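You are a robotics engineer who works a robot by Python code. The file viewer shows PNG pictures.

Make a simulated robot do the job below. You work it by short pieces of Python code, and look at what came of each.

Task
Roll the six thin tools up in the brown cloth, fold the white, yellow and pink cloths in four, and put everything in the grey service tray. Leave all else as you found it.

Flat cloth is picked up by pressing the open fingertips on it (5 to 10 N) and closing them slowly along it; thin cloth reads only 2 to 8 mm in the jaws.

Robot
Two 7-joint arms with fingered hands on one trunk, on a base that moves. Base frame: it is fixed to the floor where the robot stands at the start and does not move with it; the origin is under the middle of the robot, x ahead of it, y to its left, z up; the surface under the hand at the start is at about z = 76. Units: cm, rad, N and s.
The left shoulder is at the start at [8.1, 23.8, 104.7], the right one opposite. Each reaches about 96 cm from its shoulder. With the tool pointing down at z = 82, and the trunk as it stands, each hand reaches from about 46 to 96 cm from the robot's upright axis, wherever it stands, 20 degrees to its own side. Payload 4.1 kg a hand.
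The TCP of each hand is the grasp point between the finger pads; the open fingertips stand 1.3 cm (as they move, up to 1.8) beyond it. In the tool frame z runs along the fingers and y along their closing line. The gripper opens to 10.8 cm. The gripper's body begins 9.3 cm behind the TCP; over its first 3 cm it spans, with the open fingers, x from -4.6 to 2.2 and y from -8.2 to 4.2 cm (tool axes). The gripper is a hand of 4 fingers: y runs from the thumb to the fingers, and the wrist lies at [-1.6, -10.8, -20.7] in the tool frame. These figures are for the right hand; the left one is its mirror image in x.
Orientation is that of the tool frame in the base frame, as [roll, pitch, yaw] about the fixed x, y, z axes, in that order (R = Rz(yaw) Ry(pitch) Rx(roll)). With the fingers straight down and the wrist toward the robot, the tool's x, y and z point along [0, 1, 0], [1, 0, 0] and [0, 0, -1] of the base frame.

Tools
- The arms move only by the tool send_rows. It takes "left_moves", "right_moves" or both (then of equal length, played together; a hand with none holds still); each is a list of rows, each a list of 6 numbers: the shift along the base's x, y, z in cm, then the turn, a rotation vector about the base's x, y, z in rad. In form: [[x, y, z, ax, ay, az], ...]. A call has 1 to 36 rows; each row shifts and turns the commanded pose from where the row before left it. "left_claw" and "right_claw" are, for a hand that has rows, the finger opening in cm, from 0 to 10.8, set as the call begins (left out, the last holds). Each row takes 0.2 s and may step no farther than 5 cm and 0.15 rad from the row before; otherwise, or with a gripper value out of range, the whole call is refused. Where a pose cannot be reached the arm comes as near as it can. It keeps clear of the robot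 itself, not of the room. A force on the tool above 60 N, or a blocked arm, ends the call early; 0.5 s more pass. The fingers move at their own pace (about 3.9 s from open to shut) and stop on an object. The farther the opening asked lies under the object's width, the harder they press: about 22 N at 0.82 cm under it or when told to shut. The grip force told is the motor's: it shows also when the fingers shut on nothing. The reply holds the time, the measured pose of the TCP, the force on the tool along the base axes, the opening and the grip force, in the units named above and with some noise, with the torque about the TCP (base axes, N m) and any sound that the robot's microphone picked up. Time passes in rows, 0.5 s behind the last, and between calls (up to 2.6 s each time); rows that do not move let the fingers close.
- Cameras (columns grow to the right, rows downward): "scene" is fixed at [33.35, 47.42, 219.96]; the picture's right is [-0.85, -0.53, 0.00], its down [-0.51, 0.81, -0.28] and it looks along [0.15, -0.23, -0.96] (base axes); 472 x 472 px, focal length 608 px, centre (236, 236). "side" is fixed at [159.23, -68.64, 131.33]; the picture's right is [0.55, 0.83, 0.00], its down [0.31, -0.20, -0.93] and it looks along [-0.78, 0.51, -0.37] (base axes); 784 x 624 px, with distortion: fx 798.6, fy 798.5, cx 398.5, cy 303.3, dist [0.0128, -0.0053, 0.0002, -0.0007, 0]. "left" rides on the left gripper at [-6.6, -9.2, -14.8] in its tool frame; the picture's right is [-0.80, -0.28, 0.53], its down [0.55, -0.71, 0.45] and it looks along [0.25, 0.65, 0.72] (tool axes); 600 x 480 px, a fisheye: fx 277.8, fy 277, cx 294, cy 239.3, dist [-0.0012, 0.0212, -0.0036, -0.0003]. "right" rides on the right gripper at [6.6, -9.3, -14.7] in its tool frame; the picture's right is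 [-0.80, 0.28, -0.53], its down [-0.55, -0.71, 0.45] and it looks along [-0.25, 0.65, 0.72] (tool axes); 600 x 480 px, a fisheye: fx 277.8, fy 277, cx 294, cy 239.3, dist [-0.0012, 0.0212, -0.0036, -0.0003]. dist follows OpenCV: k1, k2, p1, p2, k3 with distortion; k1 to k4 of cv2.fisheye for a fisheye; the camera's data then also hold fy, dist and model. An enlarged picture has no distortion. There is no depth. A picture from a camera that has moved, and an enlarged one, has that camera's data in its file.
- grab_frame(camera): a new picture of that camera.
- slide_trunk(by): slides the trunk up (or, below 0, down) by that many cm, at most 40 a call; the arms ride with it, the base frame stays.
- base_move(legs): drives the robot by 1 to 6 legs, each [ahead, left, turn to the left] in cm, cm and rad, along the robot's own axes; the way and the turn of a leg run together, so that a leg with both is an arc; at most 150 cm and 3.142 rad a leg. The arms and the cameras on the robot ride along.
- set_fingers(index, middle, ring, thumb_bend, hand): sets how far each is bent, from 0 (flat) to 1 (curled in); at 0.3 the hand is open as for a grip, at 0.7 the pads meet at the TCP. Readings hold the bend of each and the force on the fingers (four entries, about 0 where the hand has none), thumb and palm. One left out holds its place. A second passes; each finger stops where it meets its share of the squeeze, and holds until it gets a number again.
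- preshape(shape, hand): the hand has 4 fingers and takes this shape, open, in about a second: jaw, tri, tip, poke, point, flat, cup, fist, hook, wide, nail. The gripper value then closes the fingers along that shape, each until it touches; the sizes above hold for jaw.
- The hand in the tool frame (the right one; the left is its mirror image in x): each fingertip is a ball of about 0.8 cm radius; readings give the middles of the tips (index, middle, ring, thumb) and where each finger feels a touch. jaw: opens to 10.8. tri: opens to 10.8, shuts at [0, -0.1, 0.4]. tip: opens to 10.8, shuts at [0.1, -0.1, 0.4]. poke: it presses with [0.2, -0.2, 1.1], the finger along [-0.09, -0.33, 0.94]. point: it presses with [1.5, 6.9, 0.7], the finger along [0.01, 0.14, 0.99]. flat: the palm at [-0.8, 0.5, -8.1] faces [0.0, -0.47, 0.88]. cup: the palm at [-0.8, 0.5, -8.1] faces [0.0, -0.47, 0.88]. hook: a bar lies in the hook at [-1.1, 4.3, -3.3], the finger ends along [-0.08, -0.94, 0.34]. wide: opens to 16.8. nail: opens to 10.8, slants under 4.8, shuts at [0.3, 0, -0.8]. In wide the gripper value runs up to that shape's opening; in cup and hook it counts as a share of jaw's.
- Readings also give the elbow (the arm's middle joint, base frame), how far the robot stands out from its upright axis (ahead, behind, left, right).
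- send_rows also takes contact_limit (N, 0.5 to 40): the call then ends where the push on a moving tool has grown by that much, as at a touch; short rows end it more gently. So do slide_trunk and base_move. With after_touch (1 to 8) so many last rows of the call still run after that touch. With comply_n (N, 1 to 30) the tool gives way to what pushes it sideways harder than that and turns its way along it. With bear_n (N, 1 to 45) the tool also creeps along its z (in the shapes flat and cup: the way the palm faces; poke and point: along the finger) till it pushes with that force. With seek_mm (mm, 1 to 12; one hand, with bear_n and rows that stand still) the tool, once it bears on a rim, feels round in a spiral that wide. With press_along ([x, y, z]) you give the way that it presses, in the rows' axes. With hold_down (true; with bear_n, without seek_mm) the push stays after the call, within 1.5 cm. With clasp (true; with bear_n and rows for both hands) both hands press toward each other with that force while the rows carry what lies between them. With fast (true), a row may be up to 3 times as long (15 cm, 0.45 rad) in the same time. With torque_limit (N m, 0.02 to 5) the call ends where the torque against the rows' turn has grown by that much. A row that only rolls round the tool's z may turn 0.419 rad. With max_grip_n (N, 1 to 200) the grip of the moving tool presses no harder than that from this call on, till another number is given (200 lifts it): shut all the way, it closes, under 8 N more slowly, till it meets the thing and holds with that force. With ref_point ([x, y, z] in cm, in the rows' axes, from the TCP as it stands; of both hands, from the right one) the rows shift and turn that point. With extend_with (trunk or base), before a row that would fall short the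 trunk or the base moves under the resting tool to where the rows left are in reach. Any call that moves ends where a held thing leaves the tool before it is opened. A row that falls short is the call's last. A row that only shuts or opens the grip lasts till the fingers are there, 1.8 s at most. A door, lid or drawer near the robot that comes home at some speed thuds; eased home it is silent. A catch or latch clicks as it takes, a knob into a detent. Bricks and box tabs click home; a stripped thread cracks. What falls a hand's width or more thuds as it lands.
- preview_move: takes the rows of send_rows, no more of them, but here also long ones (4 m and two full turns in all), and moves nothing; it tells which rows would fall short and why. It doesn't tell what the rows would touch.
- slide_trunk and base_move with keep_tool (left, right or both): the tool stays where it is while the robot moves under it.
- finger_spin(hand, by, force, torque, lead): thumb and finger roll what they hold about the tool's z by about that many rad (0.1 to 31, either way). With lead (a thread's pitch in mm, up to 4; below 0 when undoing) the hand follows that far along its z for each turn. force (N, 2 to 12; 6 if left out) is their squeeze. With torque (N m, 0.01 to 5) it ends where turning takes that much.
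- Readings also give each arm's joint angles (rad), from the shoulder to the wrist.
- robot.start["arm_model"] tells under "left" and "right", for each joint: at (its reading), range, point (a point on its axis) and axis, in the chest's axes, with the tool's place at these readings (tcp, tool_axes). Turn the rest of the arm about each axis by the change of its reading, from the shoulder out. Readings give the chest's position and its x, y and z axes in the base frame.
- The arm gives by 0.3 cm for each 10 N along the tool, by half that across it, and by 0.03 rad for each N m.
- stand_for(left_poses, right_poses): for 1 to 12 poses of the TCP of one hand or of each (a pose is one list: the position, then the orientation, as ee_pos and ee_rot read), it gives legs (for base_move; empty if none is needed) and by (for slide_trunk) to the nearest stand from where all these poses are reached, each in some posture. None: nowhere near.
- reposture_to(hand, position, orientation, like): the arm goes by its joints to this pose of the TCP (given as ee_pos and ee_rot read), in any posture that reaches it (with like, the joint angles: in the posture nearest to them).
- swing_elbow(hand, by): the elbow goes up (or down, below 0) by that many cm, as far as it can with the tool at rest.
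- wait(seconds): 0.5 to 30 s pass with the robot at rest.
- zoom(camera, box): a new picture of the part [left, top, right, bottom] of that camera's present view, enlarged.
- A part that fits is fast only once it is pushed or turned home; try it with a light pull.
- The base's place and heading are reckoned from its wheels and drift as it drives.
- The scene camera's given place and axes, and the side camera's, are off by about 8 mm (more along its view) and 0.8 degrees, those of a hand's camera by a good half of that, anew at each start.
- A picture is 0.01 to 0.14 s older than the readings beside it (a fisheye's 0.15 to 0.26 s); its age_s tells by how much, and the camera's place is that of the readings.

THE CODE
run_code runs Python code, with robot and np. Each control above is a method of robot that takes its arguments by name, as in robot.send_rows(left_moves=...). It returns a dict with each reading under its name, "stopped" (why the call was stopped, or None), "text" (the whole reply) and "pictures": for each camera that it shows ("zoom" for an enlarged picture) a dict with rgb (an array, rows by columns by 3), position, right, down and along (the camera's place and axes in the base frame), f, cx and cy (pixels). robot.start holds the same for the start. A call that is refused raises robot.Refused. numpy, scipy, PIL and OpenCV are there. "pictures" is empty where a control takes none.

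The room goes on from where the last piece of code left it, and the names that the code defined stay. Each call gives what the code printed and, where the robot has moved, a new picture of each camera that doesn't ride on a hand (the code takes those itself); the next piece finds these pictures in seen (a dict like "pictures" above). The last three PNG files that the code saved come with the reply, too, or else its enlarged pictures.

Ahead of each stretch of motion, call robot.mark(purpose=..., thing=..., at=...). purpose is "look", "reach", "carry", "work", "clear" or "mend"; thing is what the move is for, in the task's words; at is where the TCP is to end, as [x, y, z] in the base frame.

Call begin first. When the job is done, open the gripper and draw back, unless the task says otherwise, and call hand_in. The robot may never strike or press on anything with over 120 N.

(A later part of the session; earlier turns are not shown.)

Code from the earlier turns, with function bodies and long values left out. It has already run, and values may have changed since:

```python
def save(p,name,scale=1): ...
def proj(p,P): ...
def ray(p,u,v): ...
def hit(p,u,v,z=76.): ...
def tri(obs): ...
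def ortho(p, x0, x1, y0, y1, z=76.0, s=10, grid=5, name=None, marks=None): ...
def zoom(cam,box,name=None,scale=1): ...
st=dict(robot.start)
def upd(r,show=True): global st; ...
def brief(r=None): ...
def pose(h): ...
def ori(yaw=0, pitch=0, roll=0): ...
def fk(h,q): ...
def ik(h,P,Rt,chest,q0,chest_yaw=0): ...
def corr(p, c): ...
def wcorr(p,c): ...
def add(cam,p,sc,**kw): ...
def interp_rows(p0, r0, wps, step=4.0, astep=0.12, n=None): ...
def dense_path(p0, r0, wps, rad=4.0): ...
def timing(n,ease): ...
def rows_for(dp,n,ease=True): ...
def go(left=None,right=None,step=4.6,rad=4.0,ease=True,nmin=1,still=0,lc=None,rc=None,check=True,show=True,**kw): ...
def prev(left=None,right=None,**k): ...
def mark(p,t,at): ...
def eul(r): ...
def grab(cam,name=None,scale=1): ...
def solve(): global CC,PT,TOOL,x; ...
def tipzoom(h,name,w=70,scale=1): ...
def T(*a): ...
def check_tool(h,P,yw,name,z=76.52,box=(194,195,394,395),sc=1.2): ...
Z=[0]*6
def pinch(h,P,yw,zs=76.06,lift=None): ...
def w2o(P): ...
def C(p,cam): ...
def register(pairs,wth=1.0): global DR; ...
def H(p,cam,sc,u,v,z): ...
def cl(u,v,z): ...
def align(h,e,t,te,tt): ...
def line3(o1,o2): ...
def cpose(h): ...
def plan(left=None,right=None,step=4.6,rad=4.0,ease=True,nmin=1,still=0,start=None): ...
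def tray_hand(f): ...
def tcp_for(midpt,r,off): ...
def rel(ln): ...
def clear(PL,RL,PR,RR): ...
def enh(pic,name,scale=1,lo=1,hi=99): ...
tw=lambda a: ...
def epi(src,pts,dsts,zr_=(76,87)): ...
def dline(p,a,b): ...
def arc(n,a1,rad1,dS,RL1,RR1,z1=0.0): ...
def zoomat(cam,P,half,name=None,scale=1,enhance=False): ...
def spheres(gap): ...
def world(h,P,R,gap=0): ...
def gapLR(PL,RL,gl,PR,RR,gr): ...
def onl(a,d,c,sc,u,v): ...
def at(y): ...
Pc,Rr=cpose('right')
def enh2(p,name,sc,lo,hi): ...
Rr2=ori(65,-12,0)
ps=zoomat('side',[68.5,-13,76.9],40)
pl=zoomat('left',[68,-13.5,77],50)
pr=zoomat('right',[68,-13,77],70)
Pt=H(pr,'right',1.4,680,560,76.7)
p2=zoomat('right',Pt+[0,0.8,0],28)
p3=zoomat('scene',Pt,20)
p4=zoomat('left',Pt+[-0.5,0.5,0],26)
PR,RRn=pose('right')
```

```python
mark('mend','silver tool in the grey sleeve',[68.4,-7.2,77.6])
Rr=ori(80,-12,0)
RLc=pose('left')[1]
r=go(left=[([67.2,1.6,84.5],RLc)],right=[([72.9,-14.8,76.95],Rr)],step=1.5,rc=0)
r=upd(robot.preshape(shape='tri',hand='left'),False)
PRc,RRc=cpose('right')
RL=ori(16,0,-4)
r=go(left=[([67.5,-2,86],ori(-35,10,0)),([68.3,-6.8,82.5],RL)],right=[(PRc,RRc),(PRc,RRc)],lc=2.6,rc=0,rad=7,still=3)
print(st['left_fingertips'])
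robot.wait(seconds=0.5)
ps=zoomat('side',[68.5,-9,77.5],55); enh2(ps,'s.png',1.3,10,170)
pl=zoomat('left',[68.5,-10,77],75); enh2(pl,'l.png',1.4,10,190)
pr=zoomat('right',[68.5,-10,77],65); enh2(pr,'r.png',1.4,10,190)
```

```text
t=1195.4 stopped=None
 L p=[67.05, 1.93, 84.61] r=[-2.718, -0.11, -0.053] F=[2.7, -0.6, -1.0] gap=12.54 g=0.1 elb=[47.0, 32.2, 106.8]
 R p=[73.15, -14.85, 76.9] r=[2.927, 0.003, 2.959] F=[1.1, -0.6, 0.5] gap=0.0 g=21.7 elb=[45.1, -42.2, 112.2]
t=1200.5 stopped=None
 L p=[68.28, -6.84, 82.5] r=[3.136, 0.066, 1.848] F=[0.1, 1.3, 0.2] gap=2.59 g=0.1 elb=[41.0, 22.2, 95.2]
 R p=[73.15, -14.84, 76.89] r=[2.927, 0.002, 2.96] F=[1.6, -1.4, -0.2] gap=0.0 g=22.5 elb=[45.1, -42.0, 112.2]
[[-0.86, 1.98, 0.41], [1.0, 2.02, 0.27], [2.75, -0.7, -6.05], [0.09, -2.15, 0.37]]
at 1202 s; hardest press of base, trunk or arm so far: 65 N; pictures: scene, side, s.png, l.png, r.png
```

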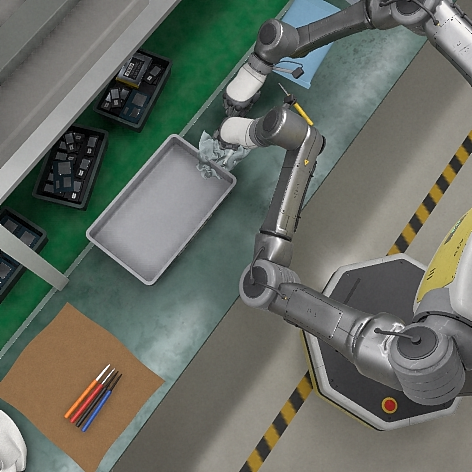

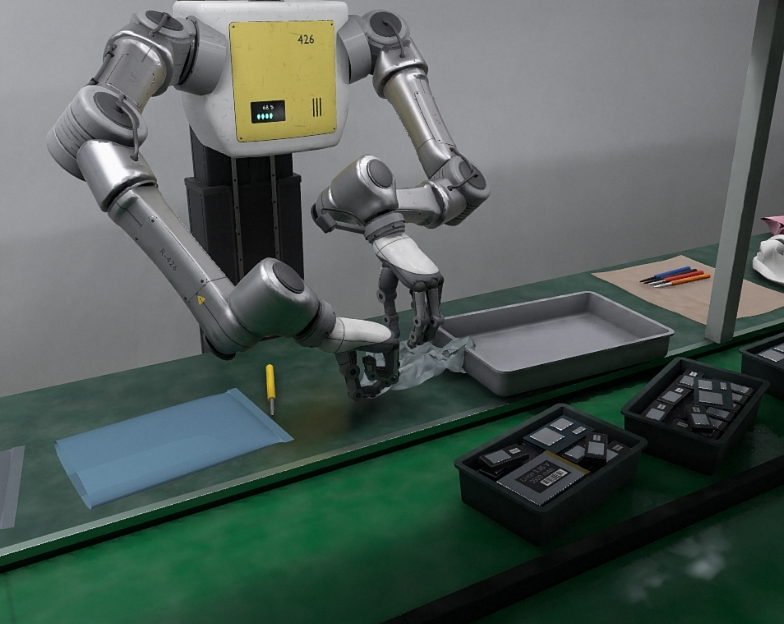

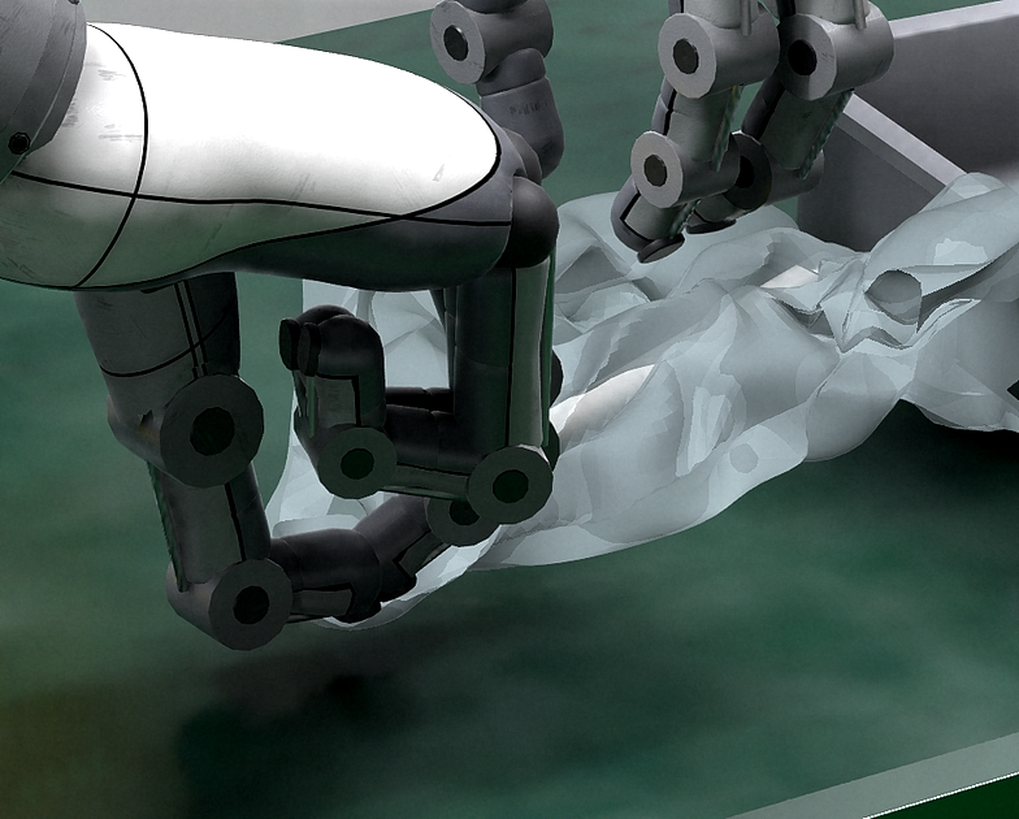

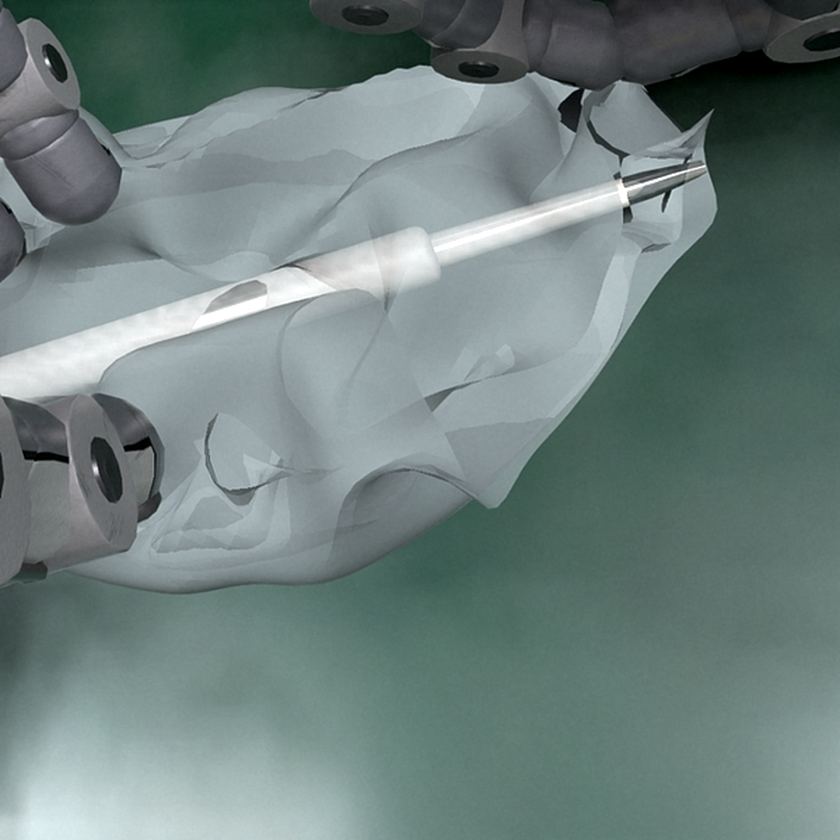

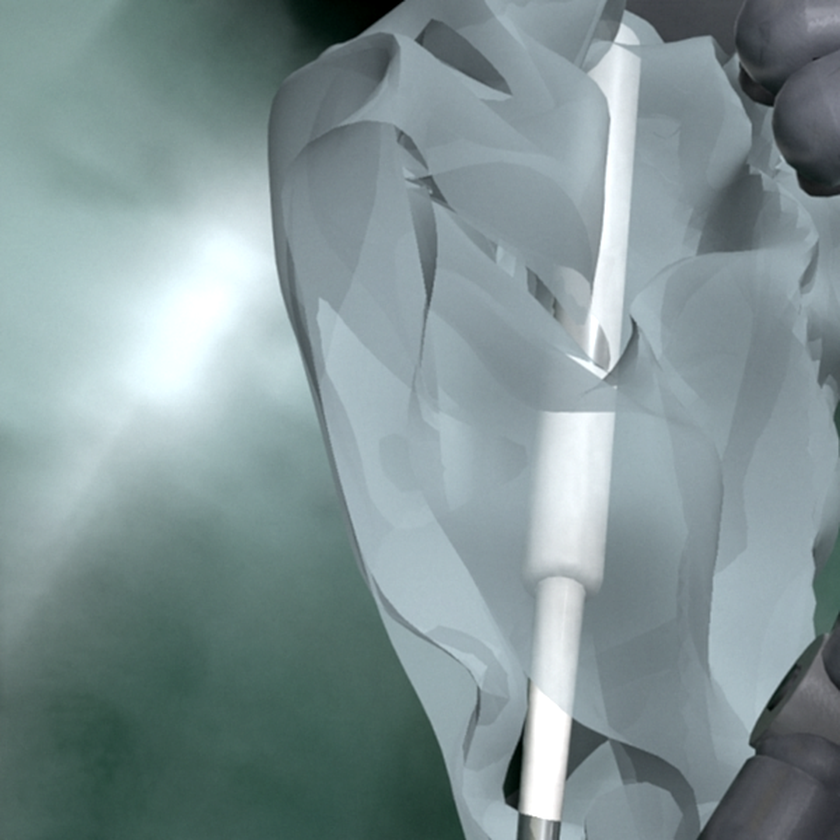

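```python
sh,e=T(('left',pl,1.4,432,252),('right',pr,1.4,563,585)); print('sh',sh,e)
a,d2=line3(('left',pl,1.4,(703,167),(20,375)),('right',pr,1.4,(540,820),(615,60))); d2=d2*np.sign(d2[1]); print(a,d2)
tip=onl(a,d2,C(pl,'left'),1.4,705,166); print('tip',tip,'rear',tip+15*d2,np.degrees(np.arctan2(d2[1],d2[0])))
p2=zoomat('right',tip+d2*0.8,26); enh2(p2,'r.png',1.4,10,190)
p3=zoomat('left',tip+d2*0.8,26); enh2(p3,'l.png',1.4,10,190)
o=ortho(C(pl,'left'),62,76,-18,0,77.8,50,1,'o.png')
```

```text
sh [ 70.22 -11.47  77.02] [0.05 0.05]
plane angle 3.0
[ 70.27775758 -14.04440267  77.25538399] [-0.22401695  0.90863151  0.35242755]
tip [ 70.73923249 -15.91618359  76.52938323] rear [67.37897826 -2.28671088 81.81579649] 103.84968456824008
at 1206 s; hardest press of base, trunk or arm so far: 65 N; pictures: r.png, l.png, o.png
```

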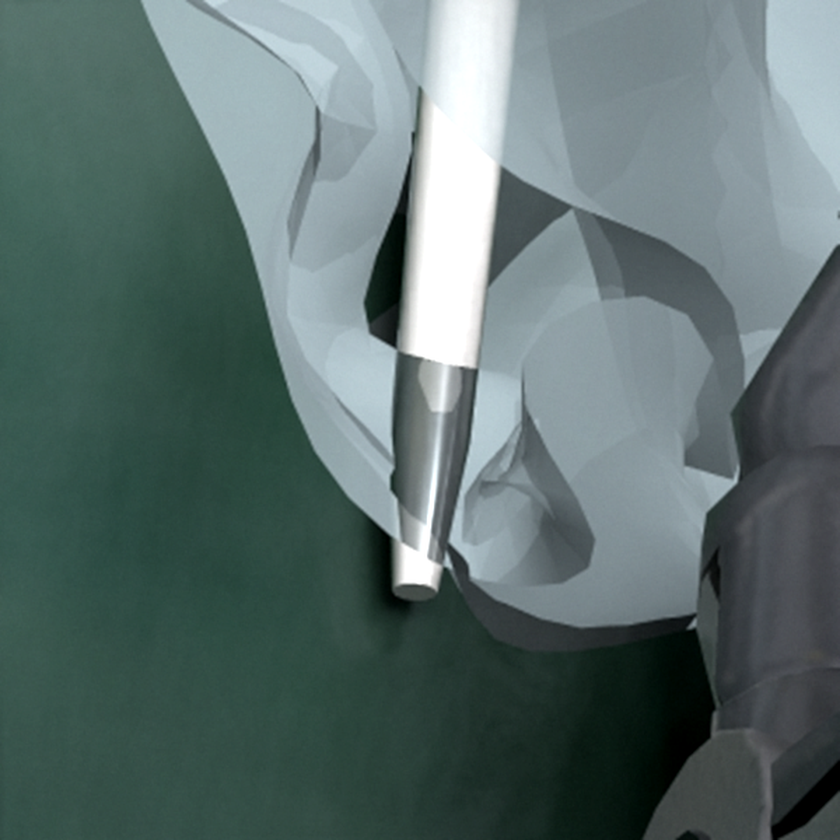

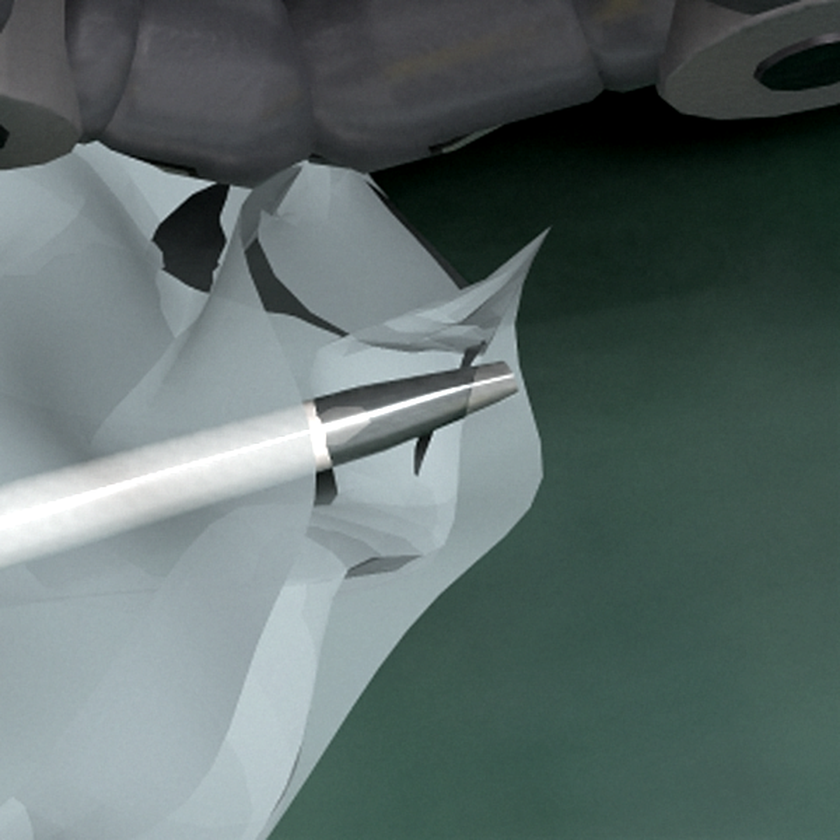

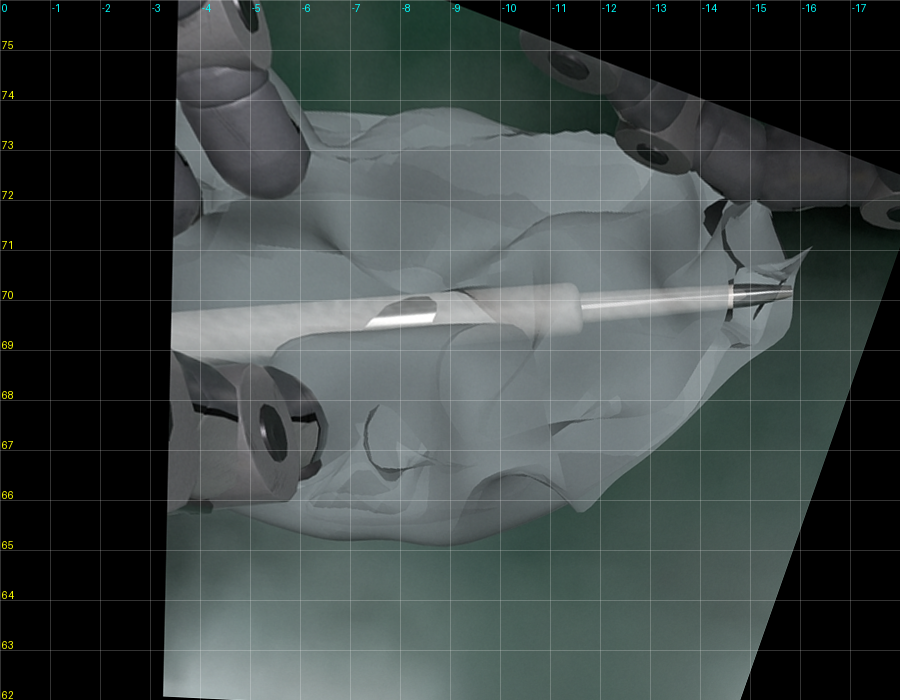

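```python
a,d2=line3(('side',ps,1.3,(570,425),(805,277)),('left',pl,1.4,(703,167),(20,375))); d2=d2*np.sign(d2[1]); print(a,d2)
tip=onl(a,d2,C(pl,'left'),1.4,705,166); print('tip',tip,'rear',tip+15*d2,np.degrees(np.arctan2(d2[1],d2[0])))
G=tip+10.0*d2; print(G)
az=np.degrees(np.arctan2(d2[1],d2[0])); RL=ori(az-90,0,0)
PLt=np.array([G[0],G[1],77.2])-RL.apply([0.07,-0.07,0.36])
print(PLt,gapLR(PLt,RL,2.4,*pose('right'),0))
```

```text
plane angle 75.0
[ 70.64253229 -14.15209543  76.46596346] [-0.15511565  0.96933887  0.19058144]
tip [ 70.92949624 -15.94537234  76.11338779] rear [68.60276151 -1.40528926 78.97210941] 99.091511913569
[69.37833976 -6.25198362 78.01920221]
[69.45852119 -6.3100434  77.56      ] (3.7, 2, 2)
at 1206 s; hardest press of base, trunk or arm so far: 65 N; pictures: none, as the robot has not moved
```

```python
PRc,RRc=cpose('right')
r=go(left=[(PLt+[0,0,3.2],RL),(PLt+[0,0,0.3],RL)],right=[(PRc,RRc),(PRc,RRc)],lc=2.2,rc=0,step=1.0)
r=upd(robot.send_rows(left_moves=[Z]*4,bear_n=11))
P,R=pose('left'); print(np.round(P+R.apply(np.array(st['left_fingertips'])),2),st['left_finger forces'])
robot.wait(seconds=0.5)
ps=zoomat('side',[68.5,-9,77.5],55); enh2(ps,'s.png',1.3,10,170)
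pl=zoomat('left',[69.5,-10,77],110); enh2(pl,'l.png',1.5,10,190)
pr=zoomat('right',[69.5,-10.5,77],65); enh2(pr,'r.png',1.4,10,190)
```

```text
t=1210.5 stopped=None
 L p=[69.41, -6.35, 78.31] r=[-3.142, 0.002, 1.731] F=[-2.5, -0.4, 11.5] gap=2.19 g=0.1 elb=[40.9, 22.6, 95.1]
 R p=[73.07, -14.83, 76.92] r=[2.927, 0.003, 2.959] F=[1.3, -1.3, -0.3] gap=0.0 g=22.0 elb=[45.1, -42.0, 112.2]
t=1211.9 stopped=None
 L p=[69.44, -6.35, 78.31] r=[-3.142, 0.002, 1.731] F=[-1.8, -0.3, 11.3] gap=2.07 g=0.1 elb=[40.9, 22.5, 95.1]
 R p=[73.06, -14.82, 76.92] r=[2.927, 0.003, 2.959] F=[1.2, -1.1, -0.2] gap=0.0 g=22.5 elb=[45.1, -42.0, 112.2]
[[71.44 -6.97 77.87]
 [71.1  -5.05 77.82]
 [68.31 -3.74 84.35]
 [67.58 -6.58 78.08]] [0.1, 0.0, 0.0, 0.0, 0.0, 0.0]
at 1214 s; hardest press of base, trunk or arm so far: 65 N; pictures: scene, side, s.png, l.png, r.png
```

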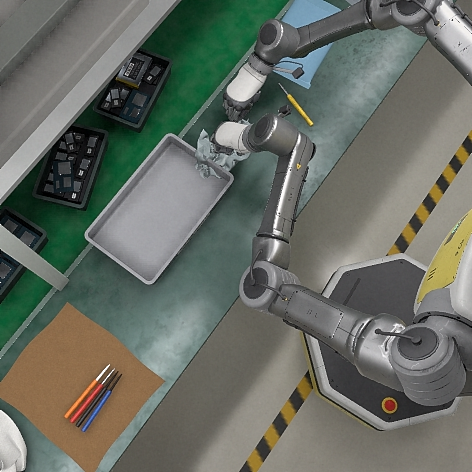

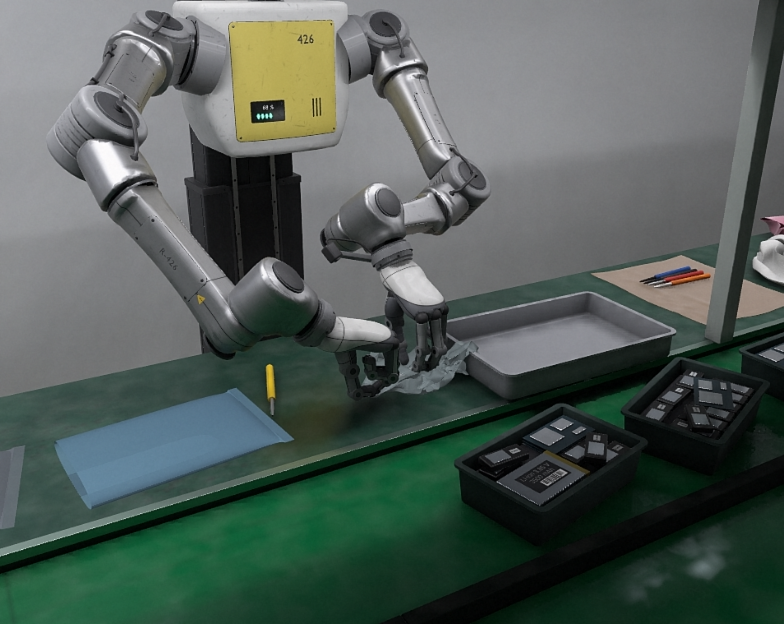

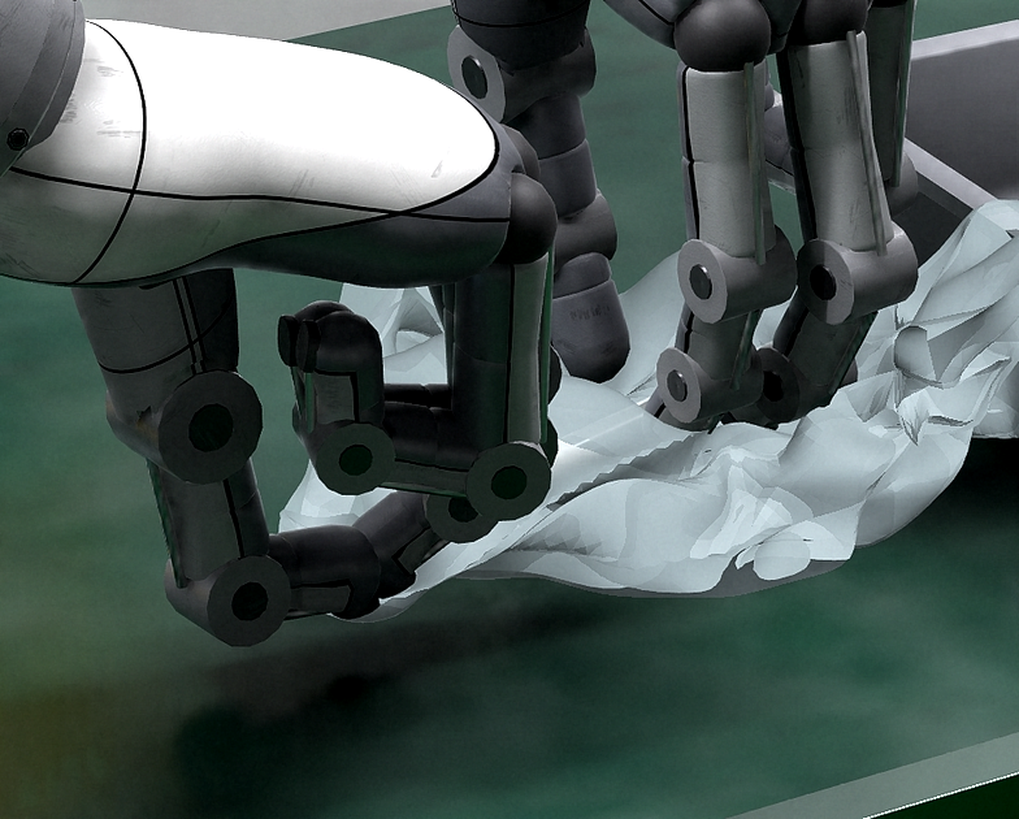

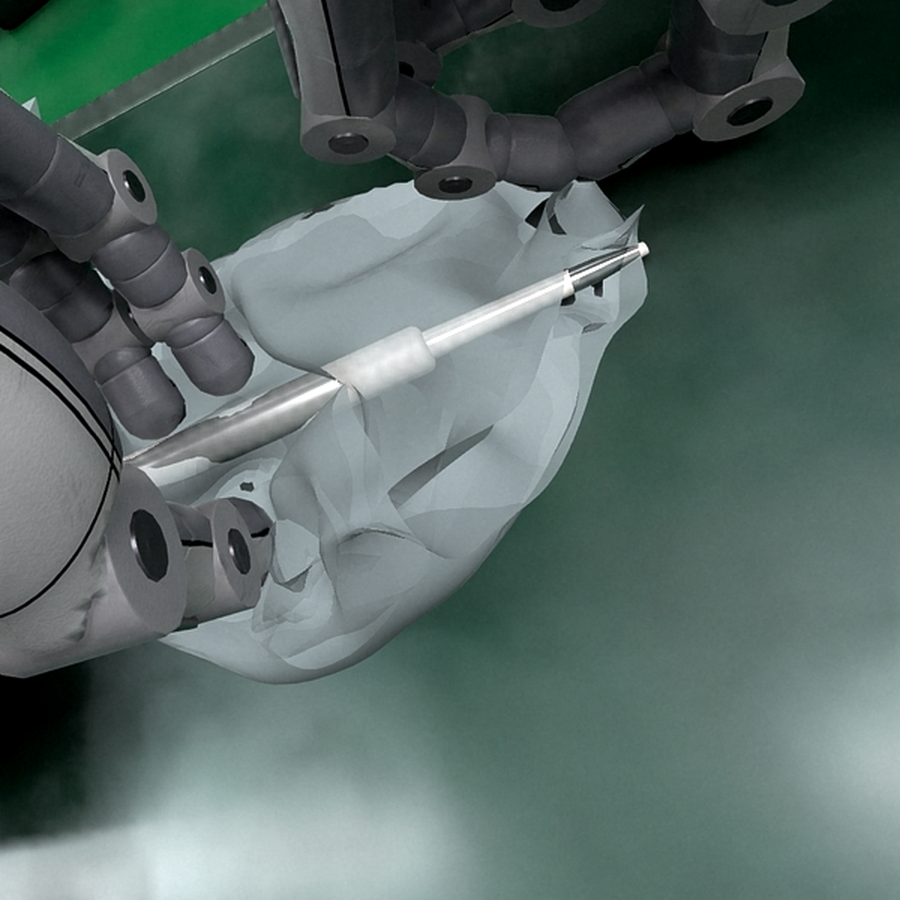

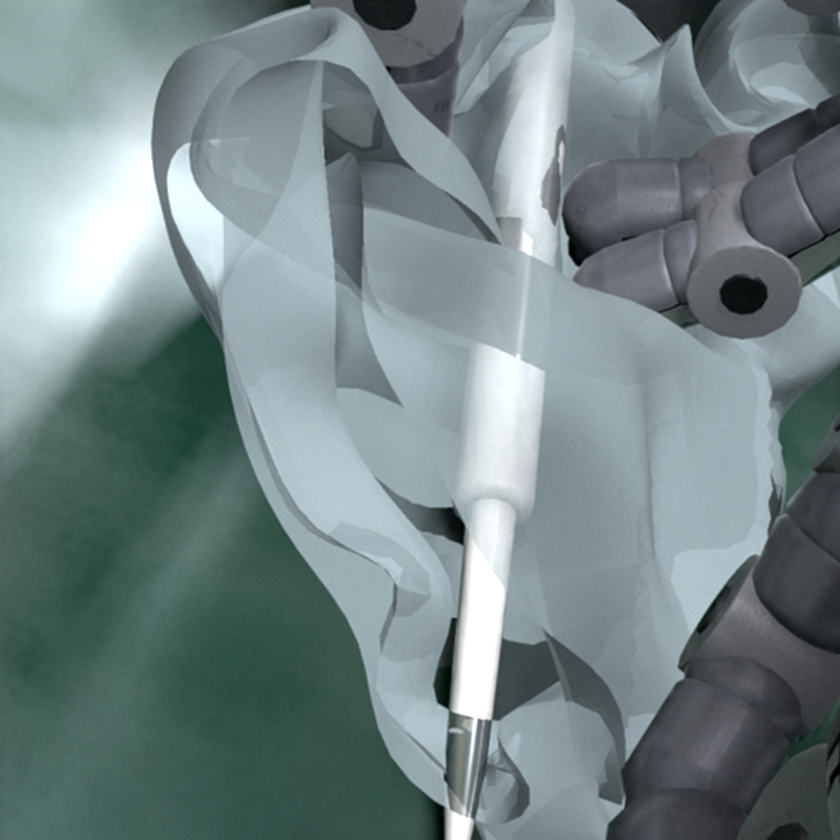

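```python
r=upd(robot.send_rows(left_moves=[Z]*8,left_claw=0,max_grip_n=25,bear_n=14))
P,R=pose('left'); print(np.round(P+R.apply(np.array(st['left_fingertips'])),2),st['left_finger forces'])
robot.wait(seconds=0.5)
ps=zoomat('side',[68.5,-9,77.5],55); enh2(ps,'s.png',1.3,10,170)
pl=zoomat('left',[69.5,-10,77],110); enh2(pl,'l.png',1.5,10,190)
pr=zoomat('right',[69.8,-11.3,77],70); enh2(pr,'r.png',1.4,10,190)
```

```text
t=1218.7 stopped=None
 L p=[69.55, -6.27, 78.29] r=[3.138, 0.002, 1.73] F=[1.5, 2.1, 15.1] gap=0.78 g=17.2 elb=[40.9, 22.6, 95.1]
 R p=[73.05, -14.85, 76.96] r=[2.929, 0.003, 2.959] F=[1.3, -2.1, 0.6] gap=0.0 g=23.1 elb=[45.1, -42.0, 112.2]
[[70.53 -6.96 77.9 ]
 [70.35 -5.17 78.  ]
 [68.51 -3.73 85.13]
 [69.13 -6.61 78.18]] [0.1, 0.1, 0.0, 0.0, 0.0, 0.0]
at 1221 s; hardest press of base, trunk or arm so far: 65 N; pictures: scene, side, s.png, l.png, r.png
```

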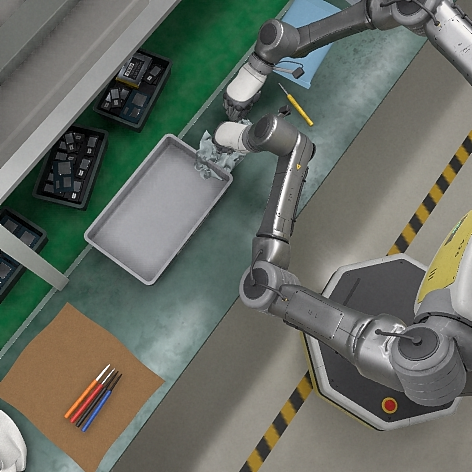

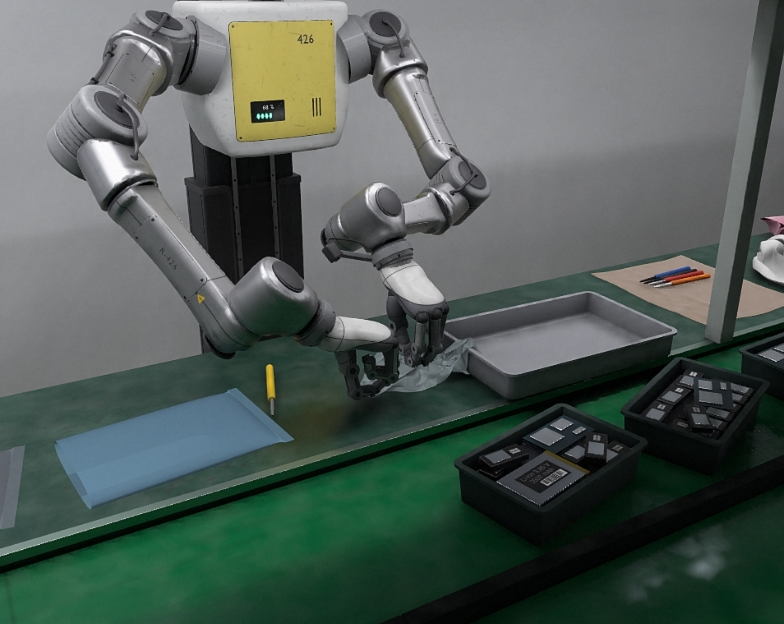

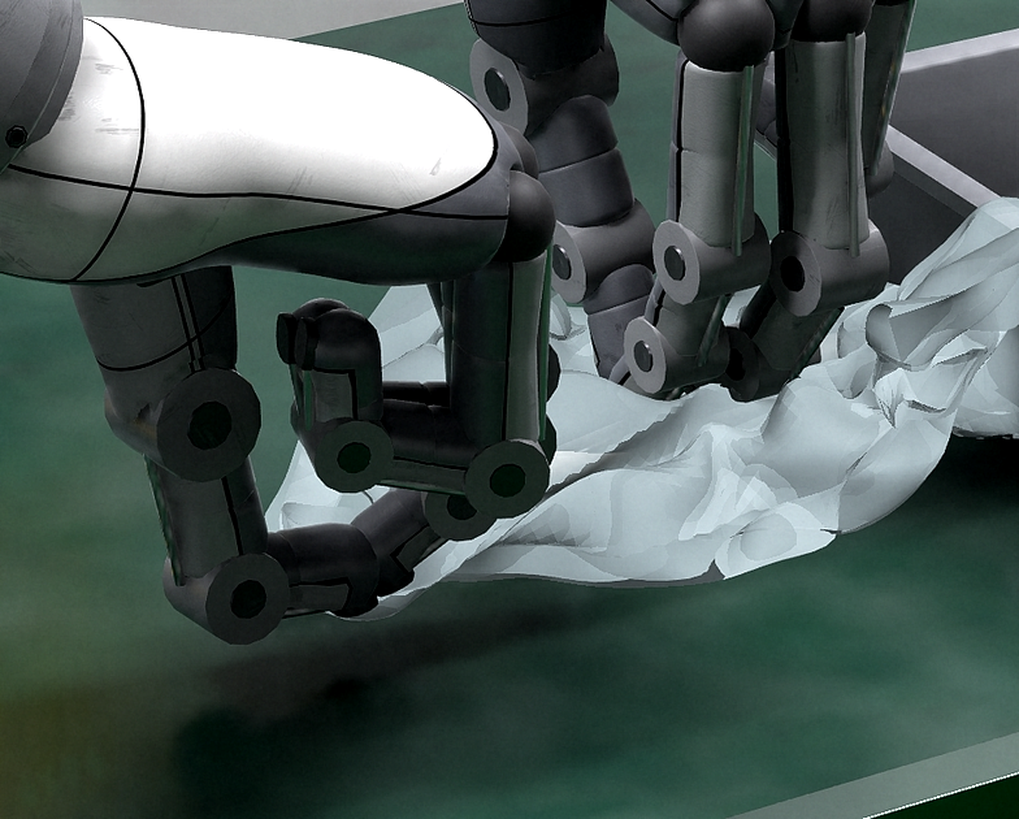

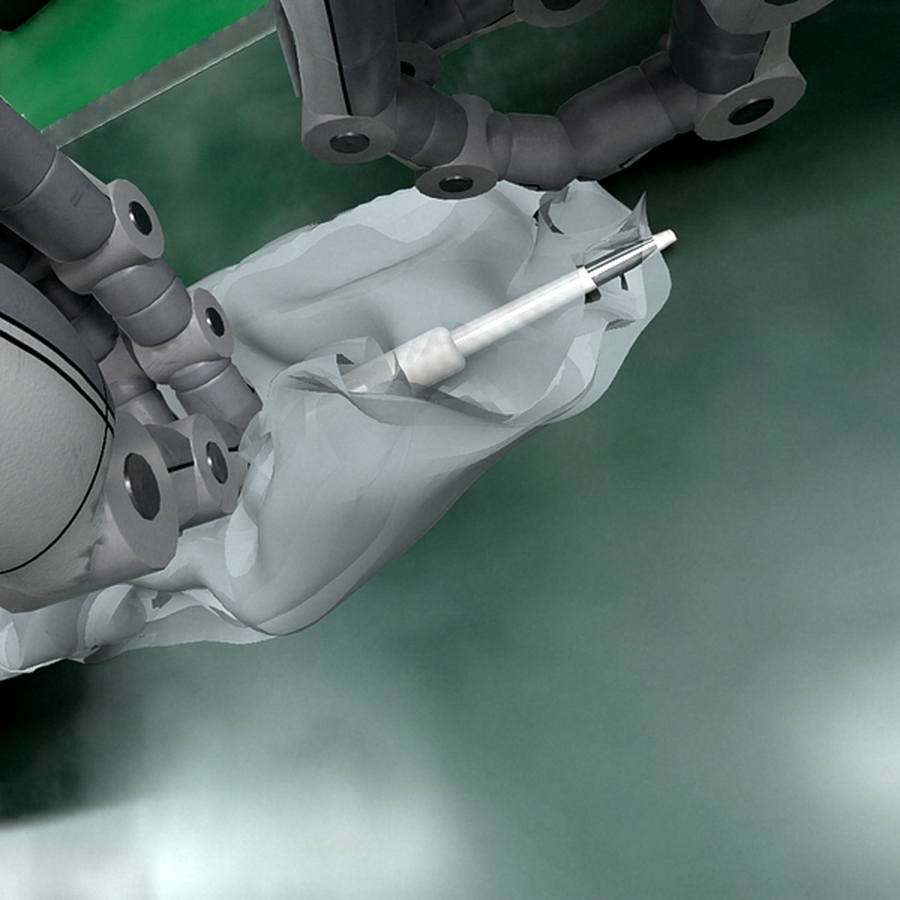

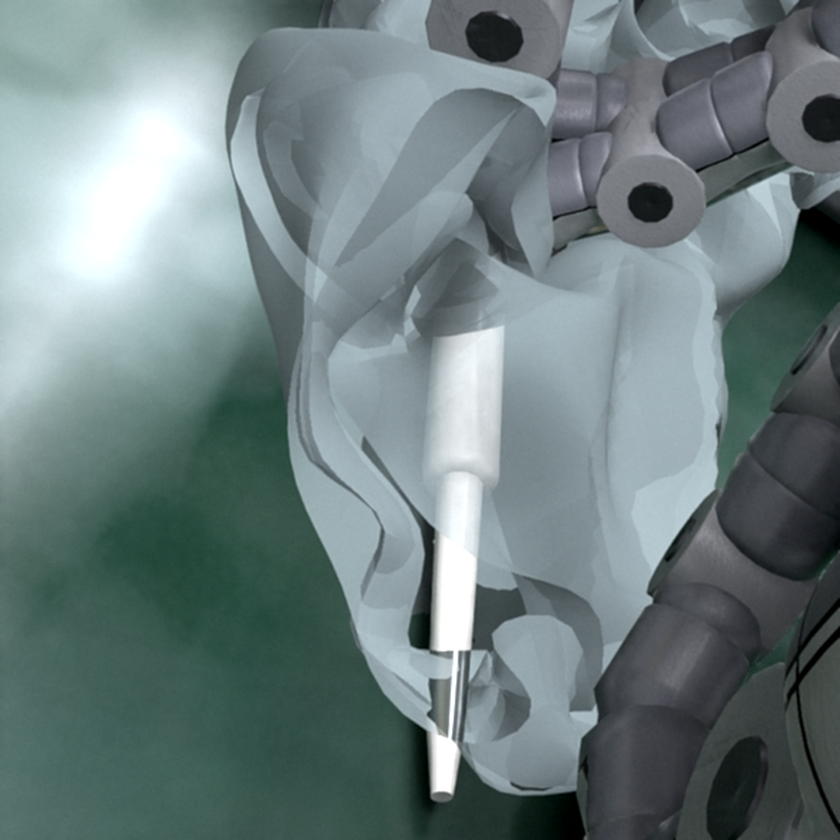

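```python
import inspect
print(pose('left'), pose('right'))
print(st.keys() if hasattr(st,'keys') else st)
pl=grab('left','l.png',2); pr=grab('right','r.png',2)
ps=zoomat('side',(70,-12,76.5),70,'s.png',2)
```

```text
(array([69.55, -6.27, 78.29]), Rotation.from_matrix(array([[-0.15853168,  0.98734633,  0.00386427],
                            [ 0.98735186,  0.15853807, -0.00140514],
                            [-0.002     ,  0.00359264, -0.99999155]]))) (array([ 73.05, -14.85,  76.96]), Rotation.from_matrix(array([[-0.9833718 ,  0.1768694 ,  0.04119611],
                            [ 0.18157892,  0.96135257,  0.20695489],
                            [-0.003     ,  0.21099394, -0.97748277]])))
dict_keys(['stopped', 'text', 't', 'left_ee_pos', 'left_ee_rot', 'left_wrist_force', 'left_torque', 'left_finger_gap', 'left_grasp_force', 'left_shape', 'left_bend', 'left_finger forces', 'left_fingertips', 'left_joint angles', 'left_elbow', 'right_ee_pos', 'right_ee_rot', 'right_wrist_force', 'right_torque', 'right_finger_gap', 'right_grasp_force', 'right_shape', 'right_bend', 'right_finger forces', 'right_fingertips', 'right_joint angles', 'right_elbow', 'trunk travel left (down, up)', 'robot x, y, heading', 'stands out', 'chest position', 'chest axes', 'pictures', 'arm_model', "left joints allow a turn about the tool's z of", "right joints allow a turn about the tool's z of", 'left_mean force', 'right_mean force', 'right_touch', 'left_touch', 'stopped in row 5 (right hand)', 'left_still pressing with', 'stopped in row 13 (right hand)', 'stopped in row 8 (left hand)', 'stopped in row 4 (left hand)', 'the right forearm leant on something, up to 66 N', 'hardest press of base, trunk or arm so far', 'stops so far', 'stopped in row 10 (right hand)', 'stopped in row 32 (left hand)', 'right_still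 pressing with', 'stopped in row 14 (left hand)', 'stopped in row 6 (right hand)', 'stopped in row 7 (left hand)', 'stopped in row 6 (left hand)', 'stopped in row 8 (right hand)'])
at 1224 s; hardest press of base, trunk or arm so far: 65 N; pictures: l.png, r.png, s.png
```

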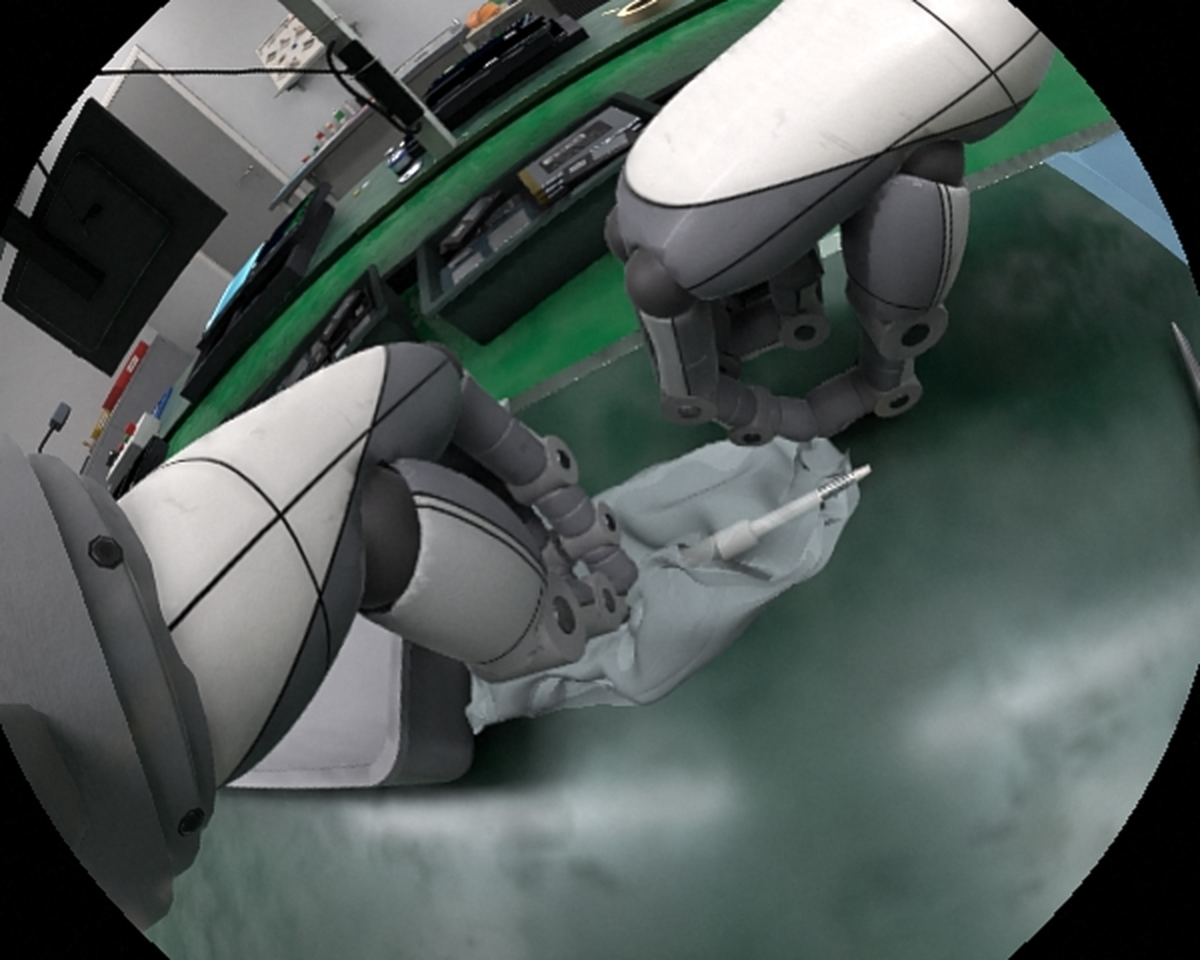

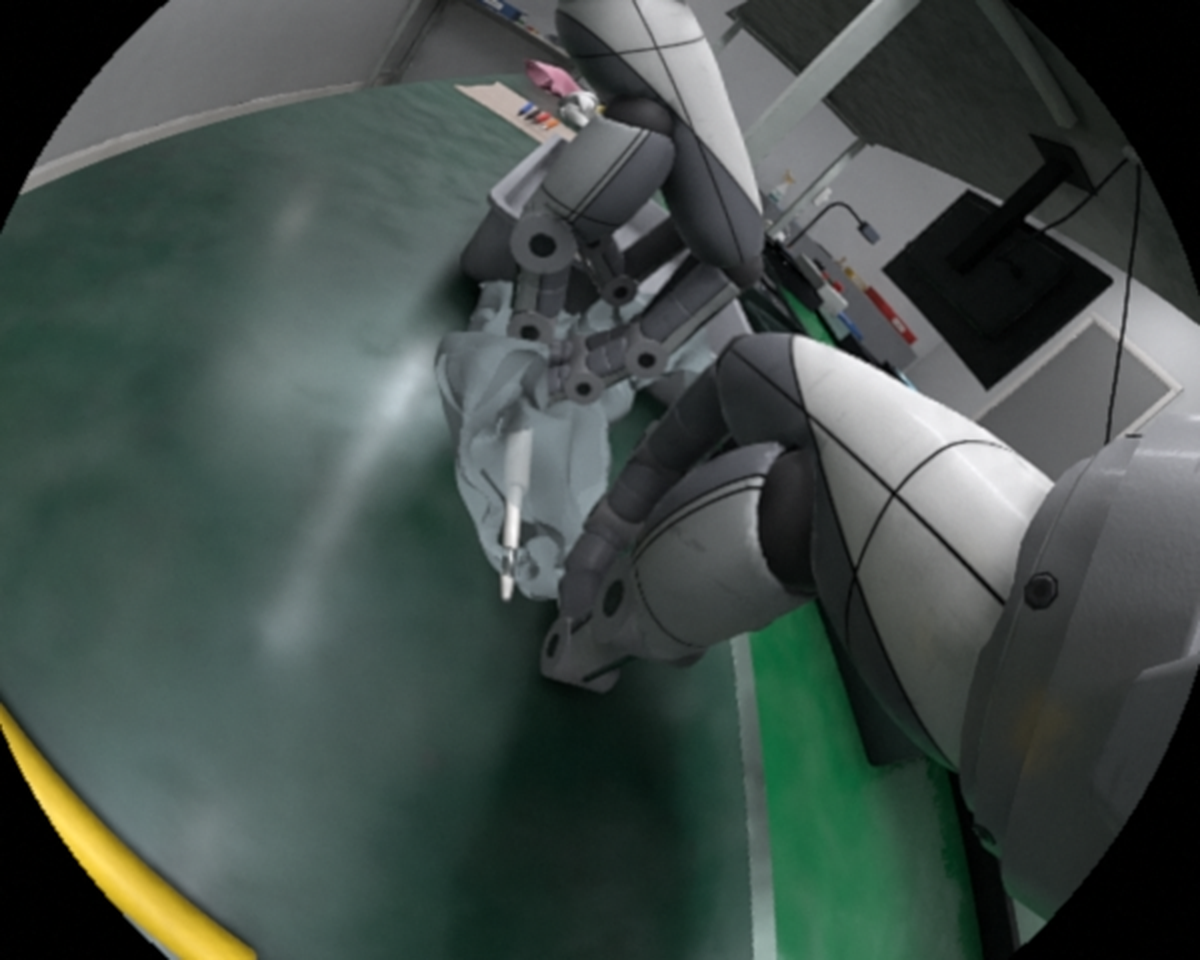

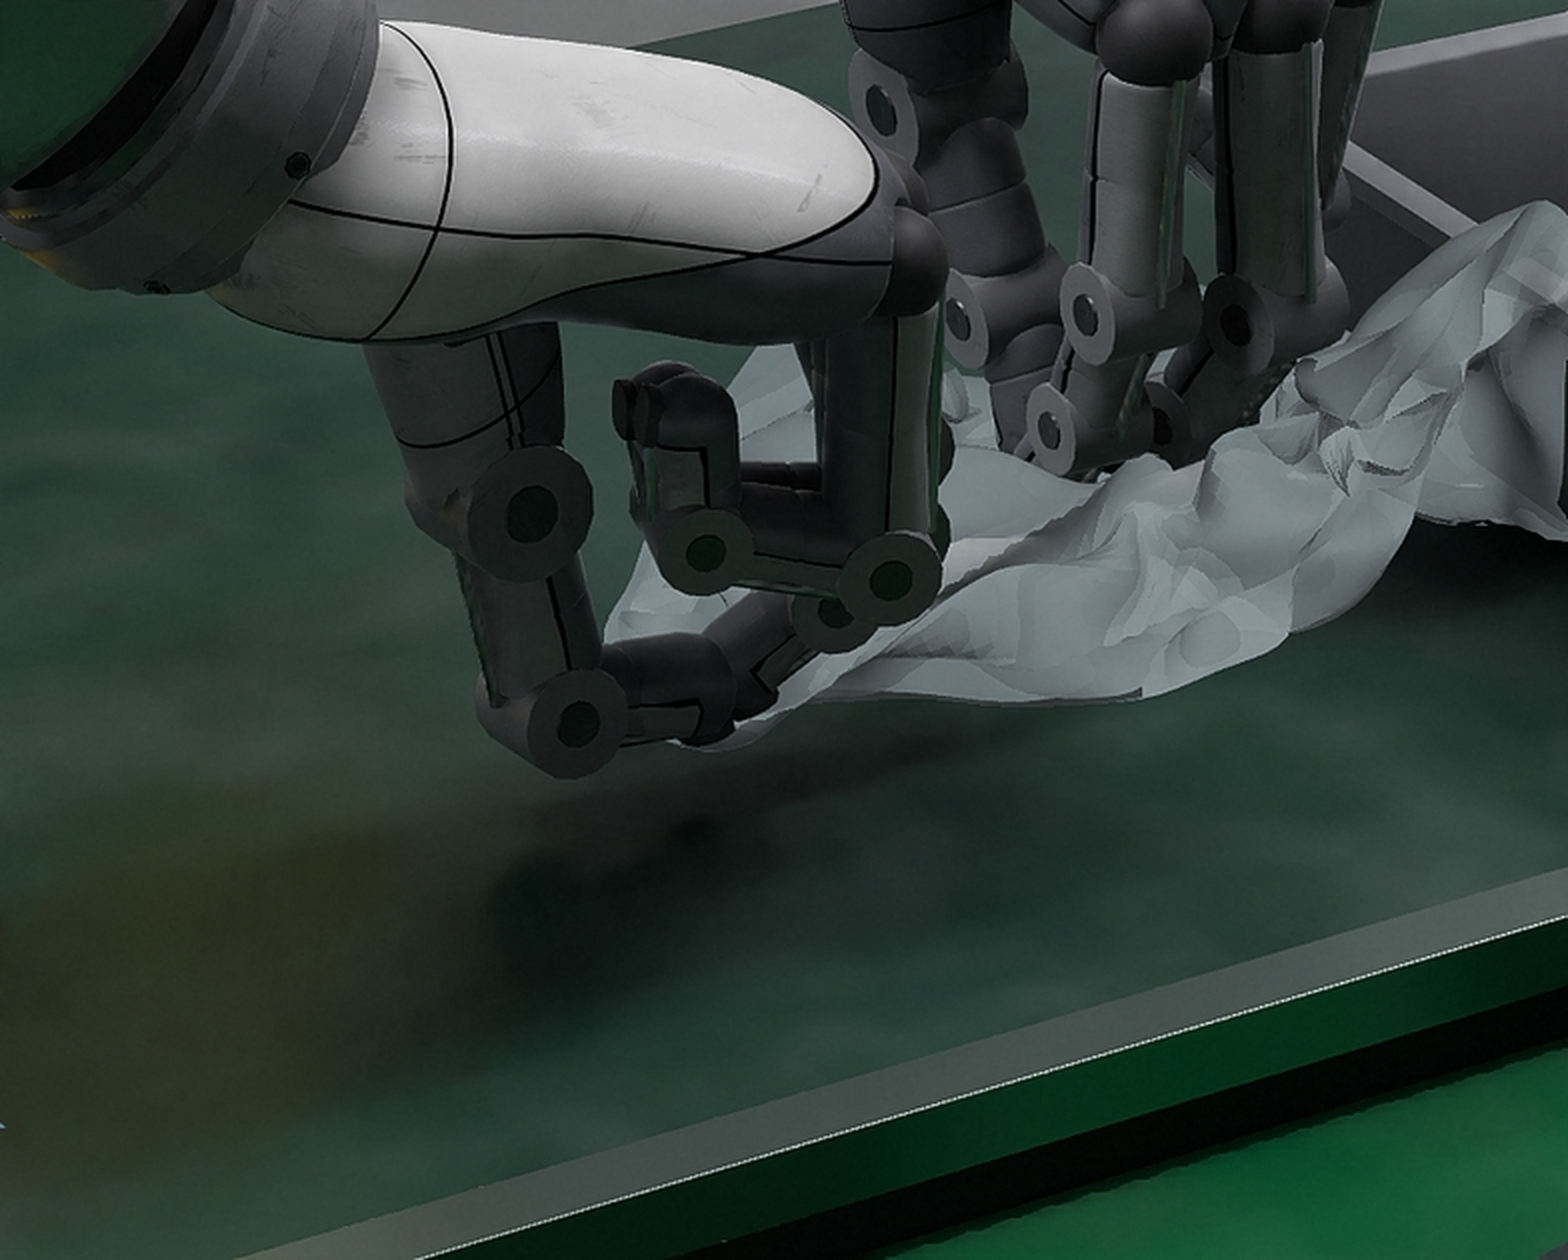

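```python
zl=zoomat('left',(70.7,-14,76.7),55,'zl.png',2)
zr=zoomat('right',(70.7,-14,76.7),70,'zr.png',2)
print(st['left_wrist_force'],st['right_wrist_force'],st['left_finger_gap'],st['right_finger_gap'],st['left_fingertips'],st['right_fingertips'])
print(cpose('left'),cpose('right'))
```

```text
[1.5, 2.1, 15.1] [1.3, -2.1, 0.6] 0.78 0.0 [[-0.84, 0.86, 0.39], [0.96, 0.96, 0.29], [2.66, -0.6, -6.85], [-0.27, -0.47, 0.11]] [[0.4, 0.2, -0.91], [-0.89, -0.3, -6.45], [-2.7, -0.45, -7.08], [0.24, -0.77, -0.89]]
(array([69.55 , -6.27 , 77.535]), Rotation.from_matrix(array([[-0.15853168,  0.98734633,  0.00386427],
                            [ 0.98735186,  0.15853807, -0.00140514],
                            [-0.002     ,  0.00359264, -0.99999155]]))) (array([ 73.05, -14.85,  76.96]), Rotation.from_matrix(array([[-0.9833718 ,  0.1768694 ,  0.04119611],
                            [ 0.18157892,  0.96135257,  0.20695489],
                            [-0.003     ,  0.21099394, -0.97748277]])))
at 1228 s; hardest press of base, trunk or arm so far: 65 N; pictures: zl.png, zr.png
```

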